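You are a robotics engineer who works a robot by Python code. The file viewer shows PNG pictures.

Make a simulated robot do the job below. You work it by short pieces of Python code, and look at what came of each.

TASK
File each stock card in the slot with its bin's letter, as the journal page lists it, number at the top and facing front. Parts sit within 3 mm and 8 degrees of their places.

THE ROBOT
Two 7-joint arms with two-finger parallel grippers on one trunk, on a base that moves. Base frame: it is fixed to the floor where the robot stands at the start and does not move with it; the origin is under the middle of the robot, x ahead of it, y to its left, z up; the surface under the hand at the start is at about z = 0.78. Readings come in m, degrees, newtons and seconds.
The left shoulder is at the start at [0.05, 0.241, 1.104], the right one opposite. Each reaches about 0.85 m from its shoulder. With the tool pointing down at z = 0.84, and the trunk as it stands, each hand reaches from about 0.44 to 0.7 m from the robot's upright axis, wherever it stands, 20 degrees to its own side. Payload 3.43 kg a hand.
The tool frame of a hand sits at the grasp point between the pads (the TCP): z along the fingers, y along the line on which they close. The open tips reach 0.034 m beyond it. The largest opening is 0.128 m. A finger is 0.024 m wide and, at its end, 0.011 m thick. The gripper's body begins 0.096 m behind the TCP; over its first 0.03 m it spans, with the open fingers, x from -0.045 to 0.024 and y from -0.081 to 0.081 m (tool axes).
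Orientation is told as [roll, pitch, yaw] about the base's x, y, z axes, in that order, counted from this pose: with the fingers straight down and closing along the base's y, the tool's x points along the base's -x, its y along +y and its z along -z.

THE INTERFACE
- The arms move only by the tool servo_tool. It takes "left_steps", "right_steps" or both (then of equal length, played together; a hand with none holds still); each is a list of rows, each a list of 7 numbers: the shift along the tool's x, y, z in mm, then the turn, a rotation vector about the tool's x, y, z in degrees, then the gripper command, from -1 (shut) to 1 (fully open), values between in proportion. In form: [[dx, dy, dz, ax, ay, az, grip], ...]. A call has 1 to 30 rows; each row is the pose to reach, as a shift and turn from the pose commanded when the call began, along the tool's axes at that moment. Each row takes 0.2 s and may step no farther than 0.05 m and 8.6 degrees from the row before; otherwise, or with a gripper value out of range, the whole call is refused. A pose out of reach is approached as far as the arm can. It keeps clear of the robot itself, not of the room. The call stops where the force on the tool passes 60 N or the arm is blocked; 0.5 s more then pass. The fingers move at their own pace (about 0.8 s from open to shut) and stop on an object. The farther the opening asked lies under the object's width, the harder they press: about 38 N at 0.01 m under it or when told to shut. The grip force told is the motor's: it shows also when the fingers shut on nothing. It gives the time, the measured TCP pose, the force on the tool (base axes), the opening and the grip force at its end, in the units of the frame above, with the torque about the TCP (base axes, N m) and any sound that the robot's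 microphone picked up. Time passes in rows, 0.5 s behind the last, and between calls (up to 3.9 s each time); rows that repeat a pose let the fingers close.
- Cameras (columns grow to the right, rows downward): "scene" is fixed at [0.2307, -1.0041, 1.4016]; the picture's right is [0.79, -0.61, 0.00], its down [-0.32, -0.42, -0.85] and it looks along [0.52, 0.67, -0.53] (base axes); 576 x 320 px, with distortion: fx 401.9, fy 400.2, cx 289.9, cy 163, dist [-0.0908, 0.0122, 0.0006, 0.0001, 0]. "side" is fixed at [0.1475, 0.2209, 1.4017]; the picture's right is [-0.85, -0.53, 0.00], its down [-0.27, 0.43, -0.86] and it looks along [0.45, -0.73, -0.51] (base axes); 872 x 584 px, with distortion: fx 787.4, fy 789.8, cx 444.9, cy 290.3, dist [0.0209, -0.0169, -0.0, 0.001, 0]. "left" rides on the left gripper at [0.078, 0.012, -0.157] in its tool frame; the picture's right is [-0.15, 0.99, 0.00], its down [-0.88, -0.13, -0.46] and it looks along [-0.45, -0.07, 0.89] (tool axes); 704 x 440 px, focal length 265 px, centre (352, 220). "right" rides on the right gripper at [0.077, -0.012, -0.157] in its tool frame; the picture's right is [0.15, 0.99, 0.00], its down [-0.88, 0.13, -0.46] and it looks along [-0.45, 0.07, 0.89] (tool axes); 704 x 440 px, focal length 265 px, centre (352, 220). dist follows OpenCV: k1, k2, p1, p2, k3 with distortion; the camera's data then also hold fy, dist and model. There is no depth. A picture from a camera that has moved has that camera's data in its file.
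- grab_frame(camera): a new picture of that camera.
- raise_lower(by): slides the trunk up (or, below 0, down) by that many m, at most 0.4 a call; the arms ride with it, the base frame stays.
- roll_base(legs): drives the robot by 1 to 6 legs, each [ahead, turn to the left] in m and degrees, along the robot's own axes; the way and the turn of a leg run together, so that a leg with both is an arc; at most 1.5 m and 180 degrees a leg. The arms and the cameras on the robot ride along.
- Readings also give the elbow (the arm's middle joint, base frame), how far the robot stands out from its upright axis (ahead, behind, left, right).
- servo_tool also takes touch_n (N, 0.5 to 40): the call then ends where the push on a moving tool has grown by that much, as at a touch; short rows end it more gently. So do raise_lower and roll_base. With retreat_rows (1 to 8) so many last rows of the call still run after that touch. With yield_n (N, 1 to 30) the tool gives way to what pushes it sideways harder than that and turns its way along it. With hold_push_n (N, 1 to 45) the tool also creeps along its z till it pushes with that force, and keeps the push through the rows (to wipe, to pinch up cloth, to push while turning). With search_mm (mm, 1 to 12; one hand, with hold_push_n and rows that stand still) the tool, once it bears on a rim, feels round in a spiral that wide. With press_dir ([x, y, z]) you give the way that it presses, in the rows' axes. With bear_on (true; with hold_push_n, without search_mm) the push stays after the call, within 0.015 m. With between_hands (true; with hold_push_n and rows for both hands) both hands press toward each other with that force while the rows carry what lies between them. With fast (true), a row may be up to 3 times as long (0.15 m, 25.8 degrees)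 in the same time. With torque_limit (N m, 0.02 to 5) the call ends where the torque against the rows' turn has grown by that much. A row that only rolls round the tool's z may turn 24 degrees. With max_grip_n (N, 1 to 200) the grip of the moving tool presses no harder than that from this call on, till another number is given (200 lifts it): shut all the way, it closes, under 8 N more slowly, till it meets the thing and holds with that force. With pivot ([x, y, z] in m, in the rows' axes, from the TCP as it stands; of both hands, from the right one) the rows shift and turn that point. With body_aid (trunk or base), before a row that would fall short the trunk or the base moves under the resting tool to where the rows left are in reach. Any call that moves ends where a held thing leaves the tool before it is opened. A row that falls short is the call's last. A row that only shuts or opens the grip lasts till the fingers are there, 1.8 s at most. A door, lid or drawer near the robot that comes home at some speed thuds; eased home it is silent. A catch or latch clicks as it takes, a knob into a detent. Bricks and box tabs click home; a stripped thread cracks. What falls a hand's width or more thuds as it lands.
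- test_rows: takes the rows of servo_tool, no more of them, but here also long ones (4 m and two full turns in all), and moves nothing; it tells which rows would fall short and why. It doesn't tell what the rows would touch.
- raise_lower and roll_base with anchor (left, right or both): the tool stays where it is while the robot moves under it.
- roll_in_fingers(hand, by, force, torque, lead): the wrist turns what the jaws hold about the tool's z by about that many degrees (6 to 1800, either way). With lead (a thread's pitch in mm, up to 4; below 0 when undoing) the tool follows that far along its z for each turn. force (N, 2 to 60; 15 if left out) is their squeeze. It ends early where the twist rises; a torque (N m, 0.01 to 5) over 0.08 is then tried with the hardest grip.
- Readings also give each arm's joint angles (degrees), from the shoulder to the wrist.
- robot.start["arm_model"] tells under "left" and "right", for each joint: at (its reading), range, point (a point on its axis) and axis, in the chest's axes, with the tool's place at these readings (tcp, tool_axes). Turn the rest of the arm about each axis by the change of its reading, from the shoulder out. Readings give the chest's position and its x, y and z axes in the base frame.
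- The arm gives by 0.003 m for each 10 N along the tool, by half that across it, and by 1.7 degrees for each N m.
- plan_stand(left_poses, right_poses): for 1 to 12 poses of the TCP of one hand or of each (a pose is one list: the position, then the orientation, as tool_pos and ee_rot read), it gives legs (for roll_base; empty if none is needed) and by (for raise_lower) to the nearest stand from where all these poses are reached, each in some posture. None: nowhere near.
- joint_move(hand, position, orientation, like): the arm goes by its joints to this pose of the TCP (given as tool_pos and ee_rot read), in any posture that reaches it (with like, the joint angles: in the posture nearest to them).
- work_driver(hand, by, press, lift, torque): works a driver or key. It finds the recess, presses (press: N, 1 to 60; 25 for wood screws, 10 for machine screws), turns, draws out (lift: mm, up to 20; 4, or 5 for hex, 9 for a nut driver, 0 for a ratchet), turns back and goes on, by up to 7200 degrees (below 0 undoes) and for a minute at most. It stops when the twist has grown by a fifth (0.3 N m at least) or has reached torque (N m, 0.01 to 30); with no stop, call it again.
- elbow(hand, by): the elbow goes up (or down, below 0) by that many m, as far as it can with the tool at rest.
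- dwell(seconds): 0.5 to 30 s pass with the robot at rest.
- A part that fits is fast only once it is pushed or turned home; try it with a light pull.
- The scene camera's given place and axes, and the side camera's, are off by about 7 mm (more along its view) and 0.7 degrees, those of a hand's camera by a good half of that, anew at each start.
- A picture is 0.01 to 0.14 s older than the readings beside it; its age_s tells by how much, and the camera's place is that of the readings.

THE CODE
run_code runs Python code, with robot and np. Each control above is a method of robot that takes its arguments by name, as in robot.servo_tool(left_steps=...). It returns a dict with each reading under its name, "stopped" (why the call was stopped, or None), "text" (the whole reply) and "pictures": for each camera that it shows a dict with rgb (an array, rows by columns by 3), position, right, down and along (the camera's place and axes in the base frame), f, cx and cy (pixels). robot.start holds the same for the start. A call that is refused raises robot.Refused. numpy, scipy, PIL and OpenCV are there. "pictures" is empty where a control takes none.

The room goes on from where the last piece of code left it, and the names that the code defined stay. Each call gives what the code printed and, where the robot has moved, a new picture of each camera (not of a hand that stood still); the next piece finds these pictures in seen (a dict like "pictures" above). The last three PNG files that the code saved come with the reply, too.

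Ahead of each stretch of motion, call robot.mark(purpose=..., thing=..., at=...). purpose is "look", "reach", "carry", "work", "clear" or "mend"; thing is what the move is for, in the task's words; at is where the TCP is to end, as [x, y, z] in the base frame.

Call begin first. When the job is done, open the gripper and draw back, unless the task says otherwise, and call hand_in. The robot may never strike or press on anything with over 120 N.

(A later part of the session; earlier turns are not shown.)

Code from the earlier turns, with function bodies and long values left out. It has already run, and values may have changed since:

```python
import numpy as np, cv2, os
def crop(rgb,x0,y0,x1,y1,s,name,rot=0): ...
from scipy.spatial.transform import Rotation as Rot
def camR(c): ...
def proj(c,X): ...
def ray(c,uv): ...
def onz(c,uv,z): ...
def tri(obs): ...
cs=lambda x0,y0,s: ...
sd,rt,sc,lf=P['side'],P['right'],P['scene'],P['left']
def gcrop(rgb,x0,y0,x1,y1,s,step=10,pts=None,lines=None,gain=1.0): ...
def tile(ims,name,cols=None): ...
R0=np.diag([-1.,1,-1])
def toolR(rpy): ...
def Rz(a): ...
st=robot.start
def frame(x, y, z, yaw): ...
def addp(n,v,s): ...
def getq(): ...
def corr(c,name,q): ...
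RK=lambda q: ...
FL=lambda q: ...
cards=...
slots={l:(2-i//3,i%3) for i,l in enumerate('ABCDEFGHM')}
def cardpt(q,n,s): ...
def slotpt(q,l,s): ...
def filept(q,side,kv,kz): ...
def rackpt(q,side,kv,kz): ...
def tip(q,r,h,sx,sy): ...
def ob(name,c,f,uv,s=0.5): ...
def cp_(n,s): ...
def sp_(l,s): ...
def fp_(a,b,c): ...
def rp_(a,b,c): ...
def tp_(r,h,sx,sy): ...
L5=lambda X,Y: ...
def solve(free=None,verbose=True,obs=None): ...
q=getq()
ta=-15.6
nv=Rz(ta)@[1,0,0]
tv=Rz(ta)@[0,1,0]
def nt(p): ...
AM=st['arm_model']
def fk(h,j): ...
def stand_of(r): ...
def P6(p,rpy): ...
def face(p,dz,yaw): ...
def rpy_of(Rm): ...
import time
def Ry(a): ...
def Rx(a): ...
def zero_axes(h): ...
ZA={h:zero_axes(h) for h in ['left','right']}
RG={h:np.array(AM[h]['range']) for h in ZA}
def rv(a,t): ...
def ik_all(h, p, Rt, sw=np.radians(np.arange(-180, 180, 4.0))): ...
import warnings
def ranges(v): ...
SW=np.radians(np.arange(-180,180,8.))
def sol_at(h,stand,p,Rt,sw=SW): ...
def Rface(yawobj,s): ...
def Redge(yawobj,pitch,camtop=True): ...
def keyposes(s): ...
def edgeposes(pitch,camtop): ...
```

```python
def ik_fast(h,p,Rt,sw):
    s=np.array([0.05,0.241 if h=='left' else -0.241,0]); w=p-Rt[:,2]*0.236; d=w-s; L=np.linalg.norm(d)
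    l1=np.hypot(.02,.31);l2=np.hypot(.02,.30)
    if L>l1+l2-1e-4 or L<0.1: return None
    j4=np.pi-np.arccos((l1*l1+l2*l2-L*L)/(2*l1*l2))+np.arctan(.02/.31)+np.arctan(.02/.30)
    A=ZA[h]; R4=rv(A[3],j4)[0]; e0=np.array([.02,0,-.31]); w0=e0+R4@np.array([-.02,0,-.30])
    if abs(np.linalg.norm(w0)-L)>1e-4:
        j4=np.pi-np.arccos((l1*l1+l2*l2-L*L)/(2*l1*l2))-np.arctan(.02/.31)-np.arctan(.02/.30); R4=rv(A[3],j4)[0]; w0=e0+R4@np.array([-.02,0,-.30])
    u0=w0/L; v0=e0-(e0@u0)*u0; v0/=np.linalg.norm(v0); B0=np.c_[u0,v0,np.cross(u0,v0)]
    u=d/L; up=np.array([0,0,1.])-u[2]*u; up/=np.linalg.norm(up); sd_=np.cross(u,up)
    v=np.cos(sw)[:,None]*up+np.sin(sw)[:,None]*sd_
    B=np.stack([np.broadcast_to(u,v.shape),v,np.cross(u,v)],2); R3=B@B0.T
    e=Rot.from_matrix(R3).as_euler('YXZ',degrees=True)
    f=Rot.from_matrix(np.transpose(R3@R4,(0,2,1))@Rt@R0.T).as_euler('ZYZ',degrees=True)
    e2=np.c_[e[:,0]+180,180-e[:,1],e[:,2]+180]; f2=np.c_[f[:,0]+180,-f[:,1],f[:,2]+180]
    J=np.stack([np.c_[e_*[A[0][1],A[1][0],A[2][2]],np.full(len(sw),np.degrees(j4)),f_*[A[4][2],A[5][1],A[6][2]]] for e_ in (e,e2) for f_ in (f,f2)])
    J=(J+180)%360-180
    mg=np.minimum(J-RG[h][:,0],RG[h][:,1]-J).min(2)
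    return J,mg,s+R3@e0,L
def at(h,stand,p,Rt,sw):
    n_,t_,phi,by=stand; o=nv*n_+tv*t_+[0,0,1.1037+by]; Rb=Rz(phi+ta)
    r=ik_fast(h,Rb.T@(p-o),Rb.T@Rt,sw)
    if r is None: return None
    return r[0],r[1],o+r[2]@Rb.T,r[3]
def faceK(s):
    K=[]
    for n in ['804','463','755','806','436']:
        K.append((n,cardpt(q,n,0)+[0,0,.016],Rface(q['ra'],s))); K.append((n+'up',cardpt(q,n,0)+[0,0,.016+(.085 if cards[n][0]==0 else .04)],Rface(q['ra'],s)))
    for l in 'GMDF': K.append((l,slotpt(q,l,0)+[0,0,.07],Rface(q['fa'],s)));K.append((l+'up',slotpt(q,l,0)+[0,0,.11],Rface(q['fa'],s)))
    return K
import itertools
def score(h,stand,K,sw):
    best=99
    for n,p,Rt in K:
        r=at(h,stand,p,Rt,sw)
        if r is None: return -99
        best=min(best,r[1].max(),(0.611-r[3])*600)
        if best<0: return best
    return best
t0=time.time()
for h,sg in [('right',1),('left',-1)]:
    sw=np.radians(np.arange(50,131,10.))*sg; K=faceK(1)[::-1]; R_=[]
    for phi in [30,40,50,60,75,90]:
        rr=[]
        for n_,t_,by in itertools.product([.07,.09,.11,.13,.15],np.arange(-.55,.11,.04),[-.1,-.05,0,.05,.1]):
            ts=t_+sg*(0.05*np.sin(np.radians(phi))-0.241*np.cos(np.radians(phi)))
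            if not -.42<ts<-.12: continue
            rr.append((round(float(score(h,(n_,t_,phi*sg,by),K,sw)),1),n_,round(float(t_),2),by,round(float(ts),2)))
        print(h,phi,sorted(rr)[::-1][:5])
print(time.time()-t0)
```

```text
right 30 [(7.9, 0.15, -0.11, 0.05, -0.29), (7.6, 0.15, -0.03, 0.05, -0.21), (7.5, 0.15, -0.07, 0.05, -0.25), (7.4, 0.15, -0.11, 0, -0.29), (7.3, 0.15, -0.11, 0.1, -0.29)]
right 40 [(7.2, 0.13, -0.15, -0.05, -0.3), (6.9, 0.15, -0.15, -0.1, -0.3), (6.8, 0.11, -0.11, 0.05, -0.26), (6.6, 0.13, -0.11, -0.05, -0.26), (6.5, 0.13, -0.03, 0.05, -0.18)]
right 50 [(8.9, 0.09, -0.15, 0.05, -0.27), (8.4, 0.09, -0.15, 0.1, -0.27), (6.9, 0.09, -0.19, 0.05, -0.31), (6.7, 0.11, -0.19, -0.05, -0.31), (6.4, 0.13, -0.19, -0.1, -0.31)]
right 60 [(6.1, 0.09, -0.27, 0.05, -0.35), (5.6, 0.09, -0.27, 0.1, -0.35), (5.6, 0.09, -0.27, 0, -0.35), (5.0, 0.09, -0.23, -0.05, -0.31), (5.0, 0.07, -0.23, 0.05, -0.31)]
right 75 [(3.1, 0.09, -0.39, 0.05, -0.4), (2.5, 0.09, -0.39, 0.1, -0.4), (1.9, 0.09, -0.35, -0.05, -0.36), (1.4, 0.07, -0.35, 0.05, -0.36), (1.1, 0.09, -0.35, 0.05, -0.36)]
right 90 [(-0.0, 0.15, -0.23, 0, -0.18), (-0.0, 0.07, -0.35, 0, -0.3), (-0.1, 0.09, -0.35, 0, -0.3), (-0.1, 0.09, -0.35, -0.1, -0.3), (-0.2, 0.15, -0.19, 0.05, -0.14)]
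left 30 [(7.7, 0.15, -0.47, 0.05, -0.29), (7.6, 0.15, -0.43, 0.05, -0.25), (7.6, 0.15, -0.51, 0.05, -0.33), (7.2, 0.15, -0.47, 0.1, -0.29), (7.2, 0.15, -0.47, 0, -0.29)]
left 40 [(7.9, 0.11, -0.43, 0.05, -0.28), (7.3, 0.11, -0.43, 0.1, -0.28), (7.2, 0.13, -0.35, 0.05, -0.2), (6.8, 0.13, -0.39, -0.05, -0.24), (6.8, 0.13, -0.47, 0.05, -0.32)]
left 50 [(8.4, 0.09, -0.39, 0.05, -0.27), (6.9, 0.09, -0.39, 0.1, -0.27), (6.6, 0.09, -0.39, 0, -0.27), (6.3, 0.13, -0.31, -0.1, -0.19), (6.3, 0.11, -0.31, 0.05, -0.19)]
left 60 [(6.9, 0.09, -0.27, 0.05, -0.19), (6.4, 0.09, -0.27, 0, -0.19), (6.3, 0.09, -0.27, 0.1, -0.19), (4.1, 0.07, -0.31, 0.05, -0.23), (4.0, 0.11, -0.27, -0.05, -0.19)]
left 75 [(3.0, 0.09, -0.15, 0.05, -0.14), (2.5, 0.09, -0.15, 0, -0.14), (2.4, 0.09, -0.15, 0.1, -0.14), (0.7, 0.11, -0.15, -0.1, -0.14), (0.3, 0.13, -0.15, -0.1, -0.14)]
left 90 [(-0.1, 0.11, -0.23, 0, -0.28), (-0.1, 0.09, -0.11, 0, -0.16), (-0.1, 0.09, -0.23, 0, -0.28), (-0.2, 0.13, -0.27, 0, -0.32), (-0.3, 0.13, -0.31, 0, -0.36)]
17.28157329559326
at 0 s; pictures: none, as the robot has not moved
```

```python
stand=(0.108,-0.128,45.6,0.05)
sw=np.radians(np.arange(60,121,15.))
for s in [1,-1]:
    print('s',s)
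    for n,p,Rt in faceK(s):
        r=at('right',stand,p,Rt,sw); i,k=np.unravel_index(np.argmax(r[1]-0.02*np.abs(np.degrees(sw)-90)),r[1].shape)
        print(n,round(r[3],3),np.degrees(sw[k]).round(),r[0][i,k].round(),r[1][i].round(),nt(r[2][k]).round(2))
def edgeK(pitch,ct=True):
    K=[]
    for n in ['795','793','794']:
        Rt=Redge(q['ra'],pitch,ct);p=cardpt(q,n,0)-[0,0,.018]-Rt[:,2]*.02
        K+=[(n,p,Rt),(n+'up',p+[0,0,.075 if cards[n][0]==0 else .035],Rt)]
    for l in 'AC':
        Rt=Redge(q['fa'],pitch,ct);p=slotpt(q,l,0)+[0,0,.04]-Rt[:,2]*.02
        K+=[(l,p,Rt),(l+'up',p+[0,0,.045],Rt)]
    return K
sw=np.radians(np.arange(40,151,10.))
for pitch in [15,25,35,45,55]:
    K=edgeK(pitch)[::-1]; rr=[]
    for phi,back,by in itertools.product([0,10,20,30,45.6],[0,.04,.08,.12,.16],[0.05,0.12]):
        s_=(stand[0]-back*np.cos(np.radians(45.6)),stand[1]-back*np.sin(np.radians(45.6)),phi,by)
        rr.append((round(float(score('right',s_,K,sw)),1),phi,back,by))
    print(pitch,sorted(rr)[::-1][:6])
tile([gcrop(lf['rgb'],0,0,250,140,5,step=20,gain=1.3),gcrop(sd['rgb'],640,330,872,584,3,step=20,gain=1.3)],'a.png',1)
```

```text
s 1
804 0.291 90.0 [ 64.  82. -71. 131.  83. -87.   3.] [-23.  -3.  13.  13.   1.] [ 0.57 -0.43  1.13]
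804up 0.293 90.0 [ 121.   82. -112.  130.   99.  -94.    3.] [-26. -13.  14.   8.  -6.] [ 0.57 -0.43  1.18]
463 0.262 90.0 [  99.  112. -106.  137.   82.  -87.  -19.] [7. 7. 7. 7. 0.] [ 0.46 -0.54  1.13]
463up 0.264 90.0 [ 79. 113. -70. 136. 100. -93. -19.] [ 8.  8.  8.  8. -7.] [ 0.46 -0.54  1.18]
755 0.291 75.0 [ 76. 134. -93. 131.  89. -73. -48.] [13. 13. 11.  8.  1.] [ 0.35 -0.57  1.2 ]
755up 0.293 90.0 [ 84. 136. -78. 130.  99. -94. -49.] [ 3.  8. 11.  8. -6.] [ 0.34 -0.57  1.18]
806 0.318 90.0 [ 110.   89. -109.  125.   91.  -90.   -8.] [-28. -32.  19.  11.  -2.] [ 0.55 -0.46  1.16]
806up 0.321 90.0 [-16.  94.  23. 124.  97. -94.  -9.] [ 20.  20.  20. -92. -95.] [ 0.55 -0.46  1.18]
436 0.304 90.0 [ 89. 114. -88. 128.  91. -90. -30.] [16. 16. 16. 11. -2.] [ 0.45 -0.54  1.16]
436up 0.308 90.0 [ 80. 114. -74. 127.  98. -93. -31.] [17. 17. 17.  8. -6.] [ 0.45 -0.54  1.18]
G 0.527 75.0 [ 103.   66. -116.   68.  100.  -79.  -47.] [ 6. 31. 28. 19. 11.] [ 0.61 -0.35  1.18]
Gup 0.526 75.0 [ 112.   65. -122.   69.  103.  -82.  -47.] [ 1. 25. 24. 16.  8.] [ 0.61 -0.35  1.2 ]
M 0.535 60.0 [-28. 104.   1.  65. 114. -71. -73.] [ 38.  29. -73. -98. -97.] [ 0.57 -0.43  1.21]
Mup 0.534 60.0 [-19. 107.  -5.  66. 116. -75. -73.] [ 40.  32.  -8. -89. -92.] [ 0.56 -0.43  1.23]
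D 0.58 75.0 [  99.   55. -112.   45.  -76.   84.  120.] [15. 31. 25. 19. 14.] [ 0.62 -0.3   1.18]
Dup 0.581 75.0 [ 106.   55. -115.   44.  -75.   88.  119.] [12. 27. 22. 16. 11.] [ 0.62 -0.29  1.2 ]
F 0.587 75.0 [ 106.   73. -120.   40.  104.  -85.  -82.] [ 2. 27. 25. 20. 15.] [ 0.6  -0.39  1.17]
Fup 0.588 90.0 [ 102.   73. -100.   39.  -89.   94.   98.] [-4. 19. 21. 16. 12.] [ 0.6  -0.39  1.17]
s -1
804 0.291 90.0 [ 64.  82. -71. 131. -97.  87.   3.] [-23.  -3.  13.  13.   1.] [ 0.57 -0.43  1.13]
804up 0.293 90.0 [ 121.   82. -112.  130.  -81.   94.    3.] [-26. -13.  14.   8.  -6.] [ 0.57 -0.43  1.18]
463 0.262 90.0 [  99.  112. -106.  137.   82.  -87.  161.] [7. 7. 7. 7. 0.] [ 0.46 -0.54  1.13]
463up 0.264 90.0 [ 79. 113. -70. 136. 100. -93. 161.] [ 8.  8.  8.  8. -7.] [ 0.46 -0.54  1.18]
755 0.291 75.0 [ 76. 134. -93. 131.  89. -73. 132.] [13. 13. 11.  8.  1.] [ 0.35 -0.57  1.2 ]
755up 0.293 90.0 [ 84. 136. -78. 130.  99. -94. 131.] [ 3.  8. 11.  8. -6.] [ 0.34 -0.57  1.18]
806 0.318 90.0 [ 110.   89. -109.  125.  -89.   90.   -8.] [-28. -32.  19.  11.  -2.] [ 0.55 -0.46  1.16]
806up 0.321 90.0 [-16.  94.  23. 124. -83.  94.  -9.] [ 20.  20.  20. -92. -95.] [ 0.55 -0.46  1.18]
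436 0.304 90.0 [ 89. 114. -88. 128.  91. -90. 150.] [16. 16. 16. 11. -2.] [ 0.45 -0.54  1.16]
436up 0.308 90.0 [ 80. 114. -74. 127.  98. -93. 149.] [17. 17. 17.  8. -6.] [ 0.45 -0.54  1.18]
G 0.527 75.0 [ 103.   66. -116.   68.  100.  -79.  133.] [ 6. 31. 28. 19. 11.] [ 0.61 -0.35  1.18]
Gup 0.526 75.0 [ 112.   65. -122.   69.  103.  -82.  133.] [ 1. 25. 24. 16.  8.] [ 0.61 -0.35  1.2 ]
M 0.535 60.0 [-28. 104.   1.  65. 114. -71. 107.] [ 38.  29. -73. -98. -97.] [ 0.57 -0.43  1.21]
Mup 0.534 60.0 [-19. 107.  -5.  66. 116. -75. 107.] [ 40.  32.  -8. -89. -92.] [ 0.56 -0.43  1.23]
D 0.58 75.0 [  99.   55. -112.   45.  -76.   84.  -60.] [15. 31. 25. 19. 14.] [ 0.62 -0.3   1.18]
Dup 0.581 75.0 [ 106.   55. -115.   44.  -75.   88.  -61.] [12. 27. 22. 16. 11.] [ 0.62 -0.29  1.2 ]
F 0.587 75.0 [ 106.   73. -120.   40.  104.  -85.   98.] [ 2. 27. 25. 20. 15.] [ 0.6  -0.39  1.17]
Fup 0.588 90.0 [ 102.   73. -100.   39.   91.  -94.   98.] [-4. 19. 21. 16. 12.] [ 0.6  -0.39  1.17]
15 [(0.8, 45.6, 0.04, 0.12), (-0.5, 45.6, 0.04, 0.05), (-3.2, 45.6, 0, 0.12), (-4.6, 45.6, 0, 0.05), (-99.0, 45.6, 0.16, 0.12), (-99.0, 45.6, 0.16, 0.05)]
25 [(-0.0, 45.6, 0.12, 0.12), (-1.6, 45.6, 0.08, 0.12), (-2.0, 45.6, 0, 0.05), (-3.9, 45.6, 0.08, 0.05), (-3.9, 30, 0, 0.12), (-6.2, 45.6, 0.04, 0.12)]
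35 [(-0.6, 30, 0, 0.12), (-1.7, 45.6, 0.12, 0.12), (-2.1, 45.6, 0.08, 0.05), (-2.2, 45.6, 0.04, 0.12), (-3.0, 20, 0, 0.12), (-4.1, 30, 0.04, 0.12)]
45 [(0.9, 45.6, 0.16, 0.12), (0.9, 10, 0, 0.12), (-0.5, 20, 0.04, 0.12), (-1.4, 30, 0.08, 0.12), (-1.8, 45.6, 0.08, 0.12), (-3.0, 45.6, 0.12, 0.05)]
55 [(0.6, 45.6, 0.16, 0.12), (0.6, 10, 0, 0.12), (-0.2, 30, 0.04, 0.12), (-0.3, 10, 0, 0.05), (-0.6, 20, 0.04, 0.12), (-0.9, 45.6, 0.16, 0.05)]
at 0 s; pictures: a.png
```

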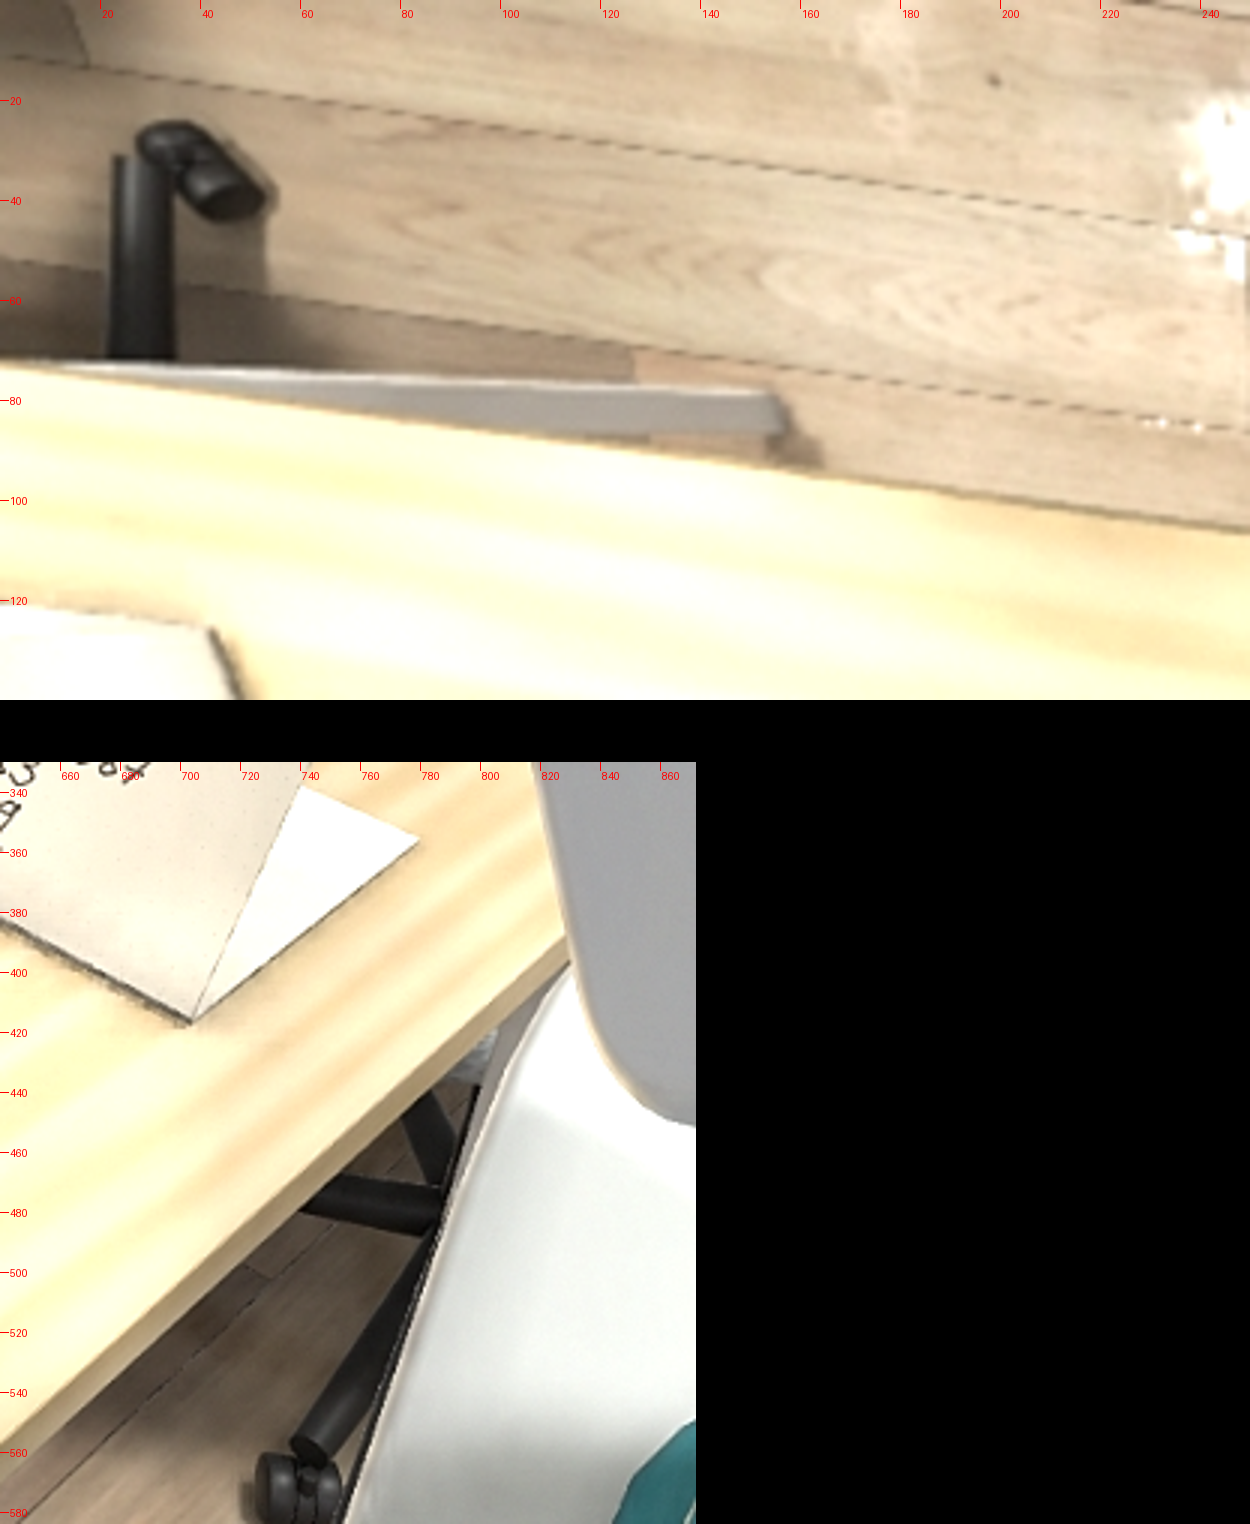

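```python
from scipy.spatial.transform import Slerp
S={'r':st}
LOG=[]
def W(n,t,z): return nv*n+tv*t+np.array([0,0,z])
def pose(h='right',r=None):
    r=r or S['r']; return np.array(r[h+'_tool_pos'],float),toolR(r[h+'_ee_rot'])
def gcmd(gap): return float(np.clip(gap/0.064-1,-1,1))
def upd(r,show=True):
    S['r']=r; LOG.append(r)
    if show:
        p,Rt=pose()
        print('t',r['t'],'stopped',r['stopped'],'| tcp',p,'nt',nt(p)[:2],'rot',r['right_ee_rot'],'gap',r['right_finger_gap'],'gf',r['right_gripper_force'],'F',r['right_wrist_force'],'T',r['right_wrist_torque'])
        print('   j',r['right_joint angles'],'elbow',nt(np.array(r['right_elbow'])).round(3),'chest z',r['chest position'][2],'base',r['robot x, y, heading'],[ (k,r[k]) for k in r if 'sound' in k])
    return r
def to_rows(poses,grips,h='right',ref=None):
    p0,Ra=ref or pose(h)
    return [[*(Ra.T@(p-p0)*1000).tolist(),*np.degrees(Rot.from_matrix(Ra.T@Rt).as_rotvec()).tolist(),float(g)] for (p,Rt),g in zip(poses,grips)]
def path(wps,R1_,h='right',step=0.03,astep=7.,blend=0.02,n=None,rot_span=(0,1),start=None,ease=True):
    # polyline with rounded corners, eased; the turn runs over rot_span of the way
    p0,Ra=start or pose(h); pts=[p0]+[np.array(w,float) for w in wps]; dense=[p0]
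    for i in range(1,len(pts)-1):
        a,b,c=pts[i-1:i+2]; la=np.linalg.norm(b-a);lc=np.linalg.norm(c-b); d=min(blend,la*.5,lc*.5)
        s_,e_=b+(a-b)/la*d,b+(c-b)/lc*d
        dense+=[(1-u)**2*s_+2*u*(1-u)*b+u*u*e_ for u in np.linspace(0,1,9)]
    dense.append(pts[-1]); dense=np.array(dense); cl=np.r_[0,np.cumsum(np.linalg.norm(np.diff(dense,axis=0),axis=1)+1e-9)]
    rvv=Rot.from_matrix(Ra.T@R1_).as_rotvec(); ang=np.degrees(np.linalg.norm(rvv)); k=1.25 if ease else 1
    n=n or int(max(1,np.ceil(k*cl[-1]/step),np.ceil(k*ang/astep/(rot_span[1]-rot_span[0]))))
    u=np.arange(1,n+1)/n
    if ease:
        a=.2; u=np.where(u<a,u*u/(2*a*(1-a)),np.where(u>1-a,1-(1-u)**2/(2*a*(1-a)),(u-a/2)/(1-a)))
    return [(np.array([np.interp(x*cl[-1],cl,dense[:,i]) for i in range(3)]),Ra@Rot.from_rotvec(rvv*np.clip((x-rot_span[0])/(rot_span[1]-rot_span[0]),0,1)).as_matrix()) for x in u]
stand=(0.115,-0.10,44,0.04); SB=W(stand[0],stand[1],0); SH=stand[2]+ta; print(SB,SH)
sw=np.radians(np.arange(60,121,10.))
for by in [0,0.04]: print(by,score('right',(*stand[:3],by),faceK(-1),sw))
ph=W(0.56,-0.15,1.0); Rh=Rface(q['ra'],-1)
r=at('right',stand,ph,Rh,sw)
for k in range(len(sw)):
    for i in range(4):
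        if r[1][i,k]>0 and r[0][i,k][5]>0: print(np.degrees(sw[k]).round(),r[0][i,k].round(),r[1][i,k].round(),nt(r[2][k]))
pr=Rz(SH).T@(ph-SB); print(pr,rpy_of(Rz(SH).T@Rh))
```

```text
[ 0.0839 -0.1272  0.    ] 28.4
0 6.238485079711211
0.04 6.481437114472783
60.0 [ 10. 125.  -4. 134. -59.  71. -11.] 10.0 [ 0.4872 -0.4287  1.3222]
70.0 [ 11. 116.  -1. 134. -64.  80.  -7.] 10.0 [ 0.5078 -0.4426  1.2816]
80.0 [ 10. 107.   4. 134. -68.  88.  -3.] 10.0 [ 0.5267 -0.4488  1.2383]
90.0 [  3.  98.  15. 134. -71.  97.   0.] 10.0 [ 0.5431 -0.4472  1.1936]
100.0 [ 81.  87. -59. 134. -74. 106.   3.] 9.0 [ 0.5567 -0.4378  1.149 ]
110.0 [ 36.  79. -10. 134. -77. 115.   6.] 0.0 [ 0.5671 -0.4209  1.1057]
[ 0.2854 -0.3451  1.    ] [   0.        0.     -134.0168]
at 0 s; pictures: none, as the robot has not moved
```

```python
g806=cardpt(q,'806',0)+[0,0,.012]
robot.mark(purpose='reach',thing='stock card 806',at=g806.round(3).tolist())
upd(robot.raise_lower(by=0.06))
r=upd(robot.joint_move(hand='right',position=[0.2854,-0.3451,1.0],orientation=[0,0,-134.0],like=[90,88,-70,134,-76,103,3]))
print(r['text'])
```

```text
t 1.3 stopped None | tcp [ 0.3236 -0.3931  1.1995] nt [ 0.4174 -0.2916] rot [-0.1, 0.0, 0.0] gap 0.1282 gf 0.2 F [1.5, 0.3, 0.1] T [0.05, 0.01, -0.06]
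   j [-2.8, 117.1, 35.5, 102.4, -54.0, 111.6, -151.0] elbow [ 0.21  -0.474  1.315] chest z 1.1635 base [-0.0008, 0.0009, -0.1] []
t 4.9 stopped None | tcp [ 0.2854 -0.3457  0.9996] nt [ 0.3679 -0.2562] rot [0.0, 0.0, -134.1] gap 0.1282 gf 0.1 F [-0.3, -0.4, 0.4] T [-0.02, -0.03, 0.04]
   j [53.0, 88.4, -36.4, 135.9, -78.6, 102.1, 2.4] elbow [ 0.219 -0.511  1.169] chest z 1.1686 base [-0.0008, 0.0009, -0.1] []
t: 4.9
left_tool_pos: [0.367, -0.0706, 1.1637]
left_ee_rot: [0.1, -0.1, 0.1]
left_wrist_force: [-0.3, -0.2, -0.6]
left_wrist_torque: [0.03, 0.02, -0.02]
left_finger_gap: 0.128
left_gripper_force: 0.1
left_joint angles: [116.4, -1.4, -77.6, 77.8, -65.7, 105.7, -94.4]
left_elbow: [0.3252, 0.2167, 1.3078]
right_tool_pos: [0.2854, -0.3457, 0.9996]
right_ee_rot: [0.0, 0.0, -134.1]
right_wrist_force: [-0.3, -0.4, 0.4]
right_wrist_torque: [-0.02, -0.03, 0.04]
right_finger_gap: 0.1282
right_gripper_force: 0.1
right_joint angles: [53.0, 88.4, -36.4, 135.9, -78.6, 102.1, 2.4]
right_elbow: [0.0734, -0.551, 1.1693]
trunk travel left (down, up): [-0.335, 0.066]
robot x, y, heading: [-0.0008, 0.0009, -0.1]
stands out: [0.411, 0.28, 0.293, 0.614]
chest position: [0.0007, -0.0001, 1.1686]
chest axes: [[1.0, 0.0, -0.0002], [0.0, 1.0, 0.0001], [0.0002, -0.0001, 1.0]]
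at 5 s; pictures: scene, right, left, side
```

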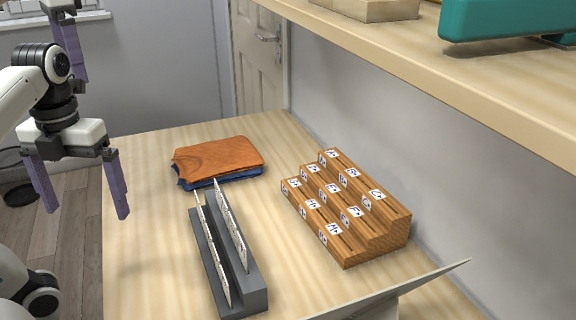

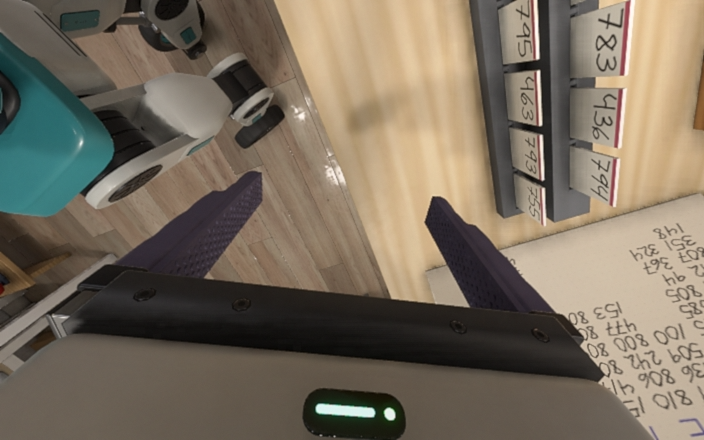

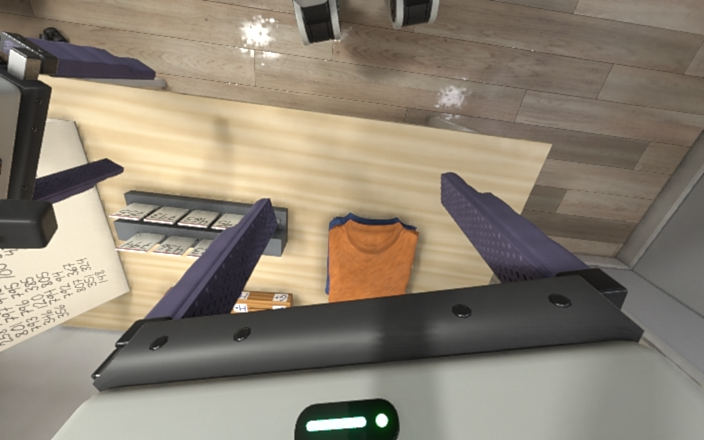

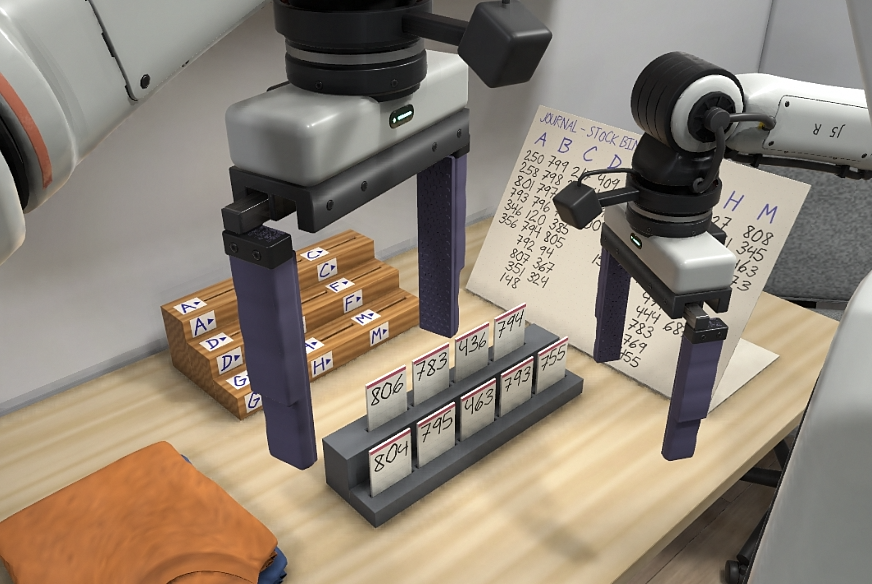

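```python
V={}
def keep(name):
    V[name]=(S['r'],{k:dict(v) for k,v in seen.items()})
keep('pre')
c=corr(seen['right'],'right',q)
for uv in [(108,256),(30,290),(0,300),(60,265)]:
    print(uv,[onz(c,np.array(uv,float),z).round(2) for z in (0,0.3,0.7)])
gcrop(seen['right']['rgb'],0,200,200,440,4,step=20,gain=1.5).save('a.png')
gcrop(seen['side']['rgb'],480,100,660,300,6,step=0).save('b.png')
```

```text
(108, 256) [array([-1.18, -0.18,  0.  ]), array([-0.79, -0.21,  0.3 ]), array([-0.26, -0.24,  0.7 ])]
(30, 290) [array([-1.75, -0.05,  0.  ]), array([-1.21, -0.11,  0.3 ]), array([-0.49, -0.19,  0.7 ])]
(0, 300) [array([-1.97,  0.01,  0.  ]), array([-1.37, -0.06,  0.3 ]), array([-0.58, -0.17,  0.7 ])]
(60, 265) [array([-1.44, -0.06,  0.  ]), array([-0.98, -0.12,  0.3 ]), array([-0.37, -0.19,  0.7 ])]
at 5 s; pictures: a.png, b.png
```

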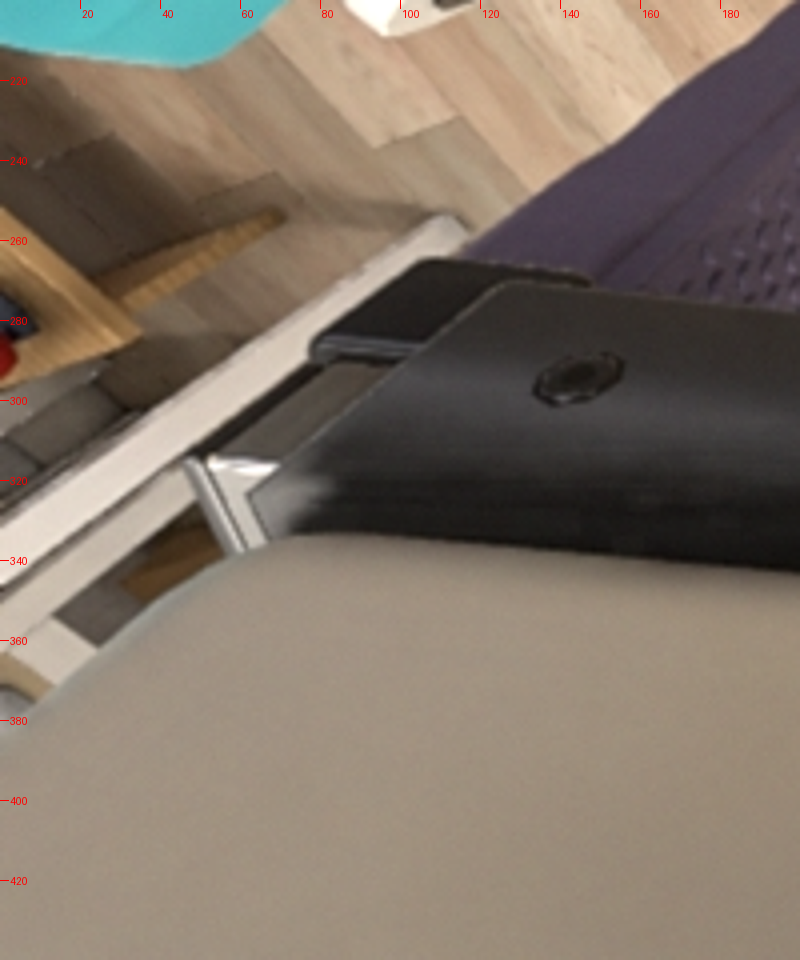

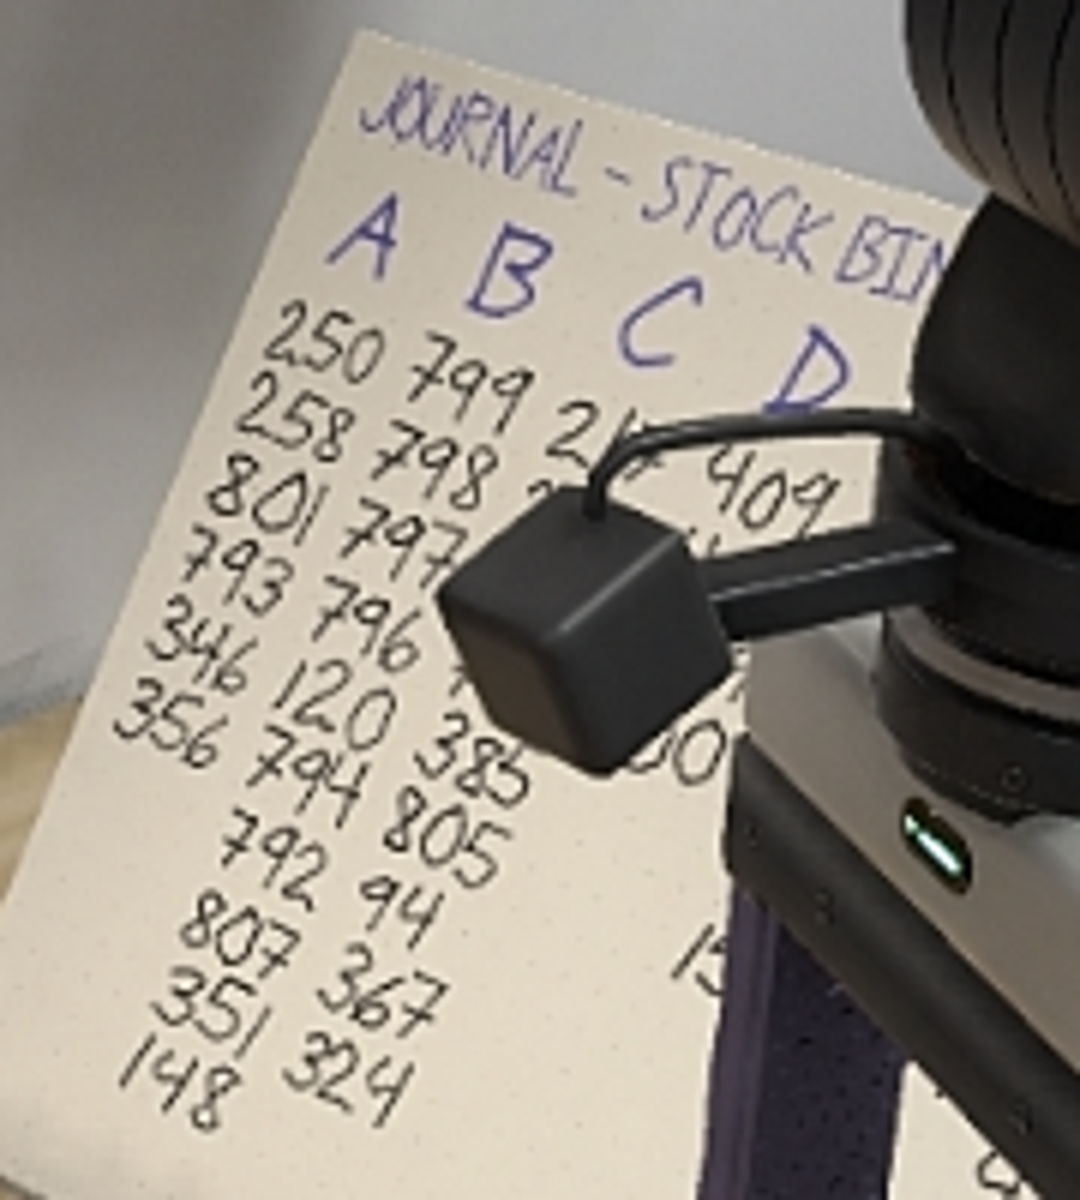

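```python
a=np.degrees(np.arctan2(SB[1],SB[0]))
r=upd(robot.roll_base(legs=[[0,float(a)],[float(np.hypot(*SB[:2])),0],[0,float(SH-a)]]))
print(r['text'])
```

```text
t 12.7 stopped None | tcp [ 0.497  -0.298   0.9993] nt [ 0.5588 -0.1534] rot [0.0, 0.0, -105.8] gap 0.1282 gf 0.0 F [0.0, 0.5, 0.6] T [-0.03, 0.05, 0.03]
   j [52.9, 88.4, -36.4, 136.0, -78.6, 102.1, 2.4] elbow [ 0.551 -0.445  1.167] chest z 1.1679 base [0.0806, -0.132, 28.0] []
t: 12.7
left_tool_pos: [0.4395, -0.0185, 1.1637]
left_ee_rot: [0.0, 0.1, 28.2]
left_wrist_force: [0.4, 0.7, 0.7]
left_wrist_torque: [-0.02, 0.01, -0.01]
left_finger_gap: 0.128
left_gripper_force: 0.1
left_joint angles: [116.4, -1.4, -77.6, 77.8, -65.7, 105.7, -94.5]
left_elbow: [0.2693, 0.2096, 1.3094]
right_tool_pos: [0.497, -0.298, 0.9993]
right_ee_rot: [0.0, 0.0, -105.8]
right_wrist_force: [0.0, 0.5, 0.6]
right_wrist_torque: [-0.03, 0.05, 0.03]
right_finger_gap: 0.1282
right_gripper_force: 0.0
right_joint angles: [52.9, 88.4, -36.4, 136.0, -78.6, 102.1, 2.4]
right_elbow: [0.4112, -0.5773, 1.1673]
trunk travel left (down, up): [-0.34, 0.061]
robot x, y, heading: [0.0806, -0.132, 28.0]
stands out: [0.411, 0.28, 0.293, 0.614]
chest position: [0.0831, -0.1294, 1.1679]
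chest axes: [[0.8812, 0.4727, 0.0], [-0.4727, 0.8812, 0.0], [0.0, 0.0, 1.0]]
at 13 s; pictures: scene, right, left, side
```

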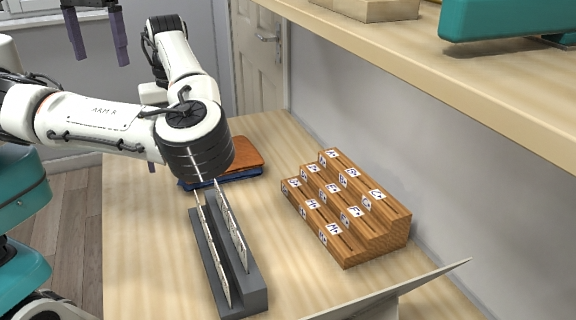

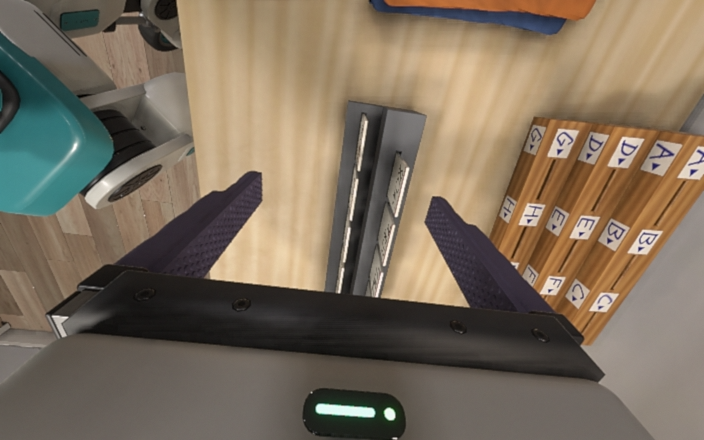

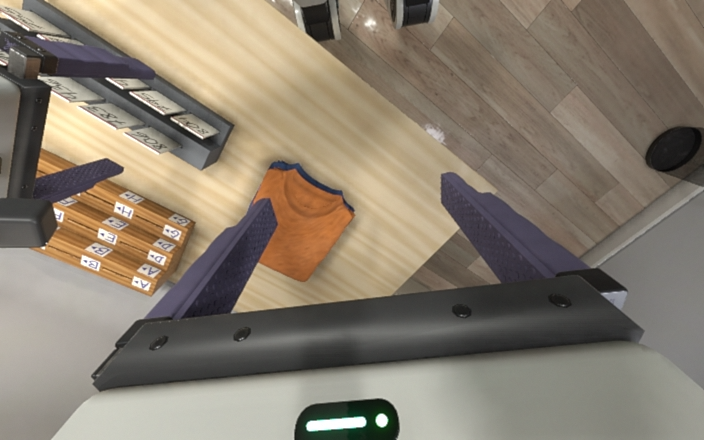

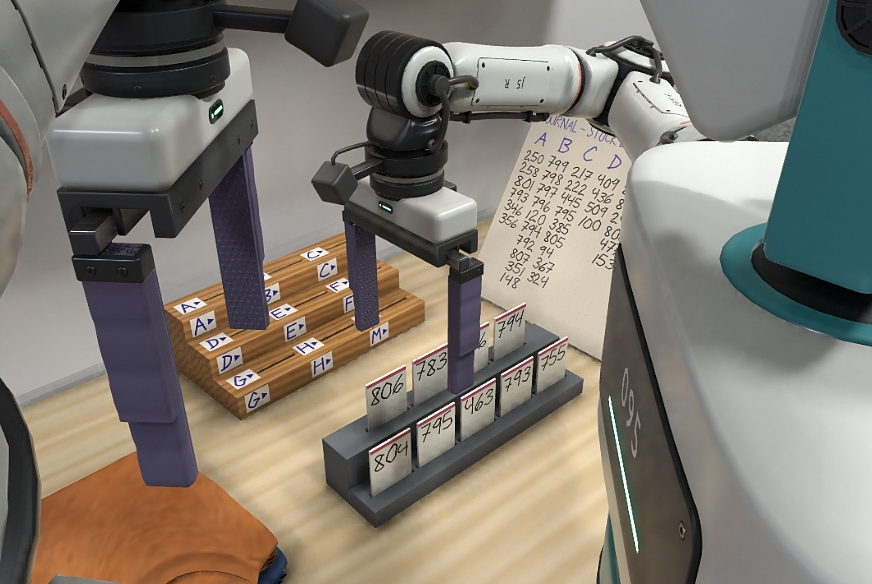

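```python
keep('stand')
def model_lines(q,cardlist=None):
    L=[]
    for s in (0,1):
        pr=[(0,0),(0,1),(1,1),(1,2),(2,2),(2,0)]
        for a,b in zip(pr,pr[1:]+pr[:1]): L.append((rackpt(q,s,*a),rackpt(q,s,*b)))
        pf=[(0,-1),(0,0),(1,0),(1,1),(2,1),(2,2),(3,2),(3,-1)]
        for a,b in zip(pf,pf[1:]+pf[:1]): L.append((filept(q,s,*a),filept(q,s,*b)))
    for a in pr: L.append((rackpt(q,0,*a),rackpt(q,1,*a)))
    for a in pf: L.append((filept(q,0,*a),filept(q,1,*a)))
    for l in slots: L.append((slotpt(q,l,-1),slotpt(q,l,1)))
    for n in (cards if cardlist is None else cardlist): L.append((cardpt(q,n,-1),cardpt(q,n,1)))
    return L
def overlay(pic,name,box,s,L=None,gain=1.0,pts=None):
    c=corr(pic,name,q); L=model_lines(q) if L is None else L; ls=[]
    for a,b in L:
        u=proj(c,np.linspace(a,b,6)); ls+=[(u[i],u[i+1]) for i in range(5)]
    return gcrop(pic['rgb'],*box,s,step=20,lines=ls,gain=gain,pts=pts)
overlay(seen['right'],'right',(480,100,704,350),6).save('a.png')
overlay(seen['right'],'right',(310,90,440,300),7).save('b.png')
gcrop(seen['right']['rgb'],520,110,704,260,8,step=20).save('c.png')
```

```text
at 13 s; pictures: a.png, b.png, c.png
```

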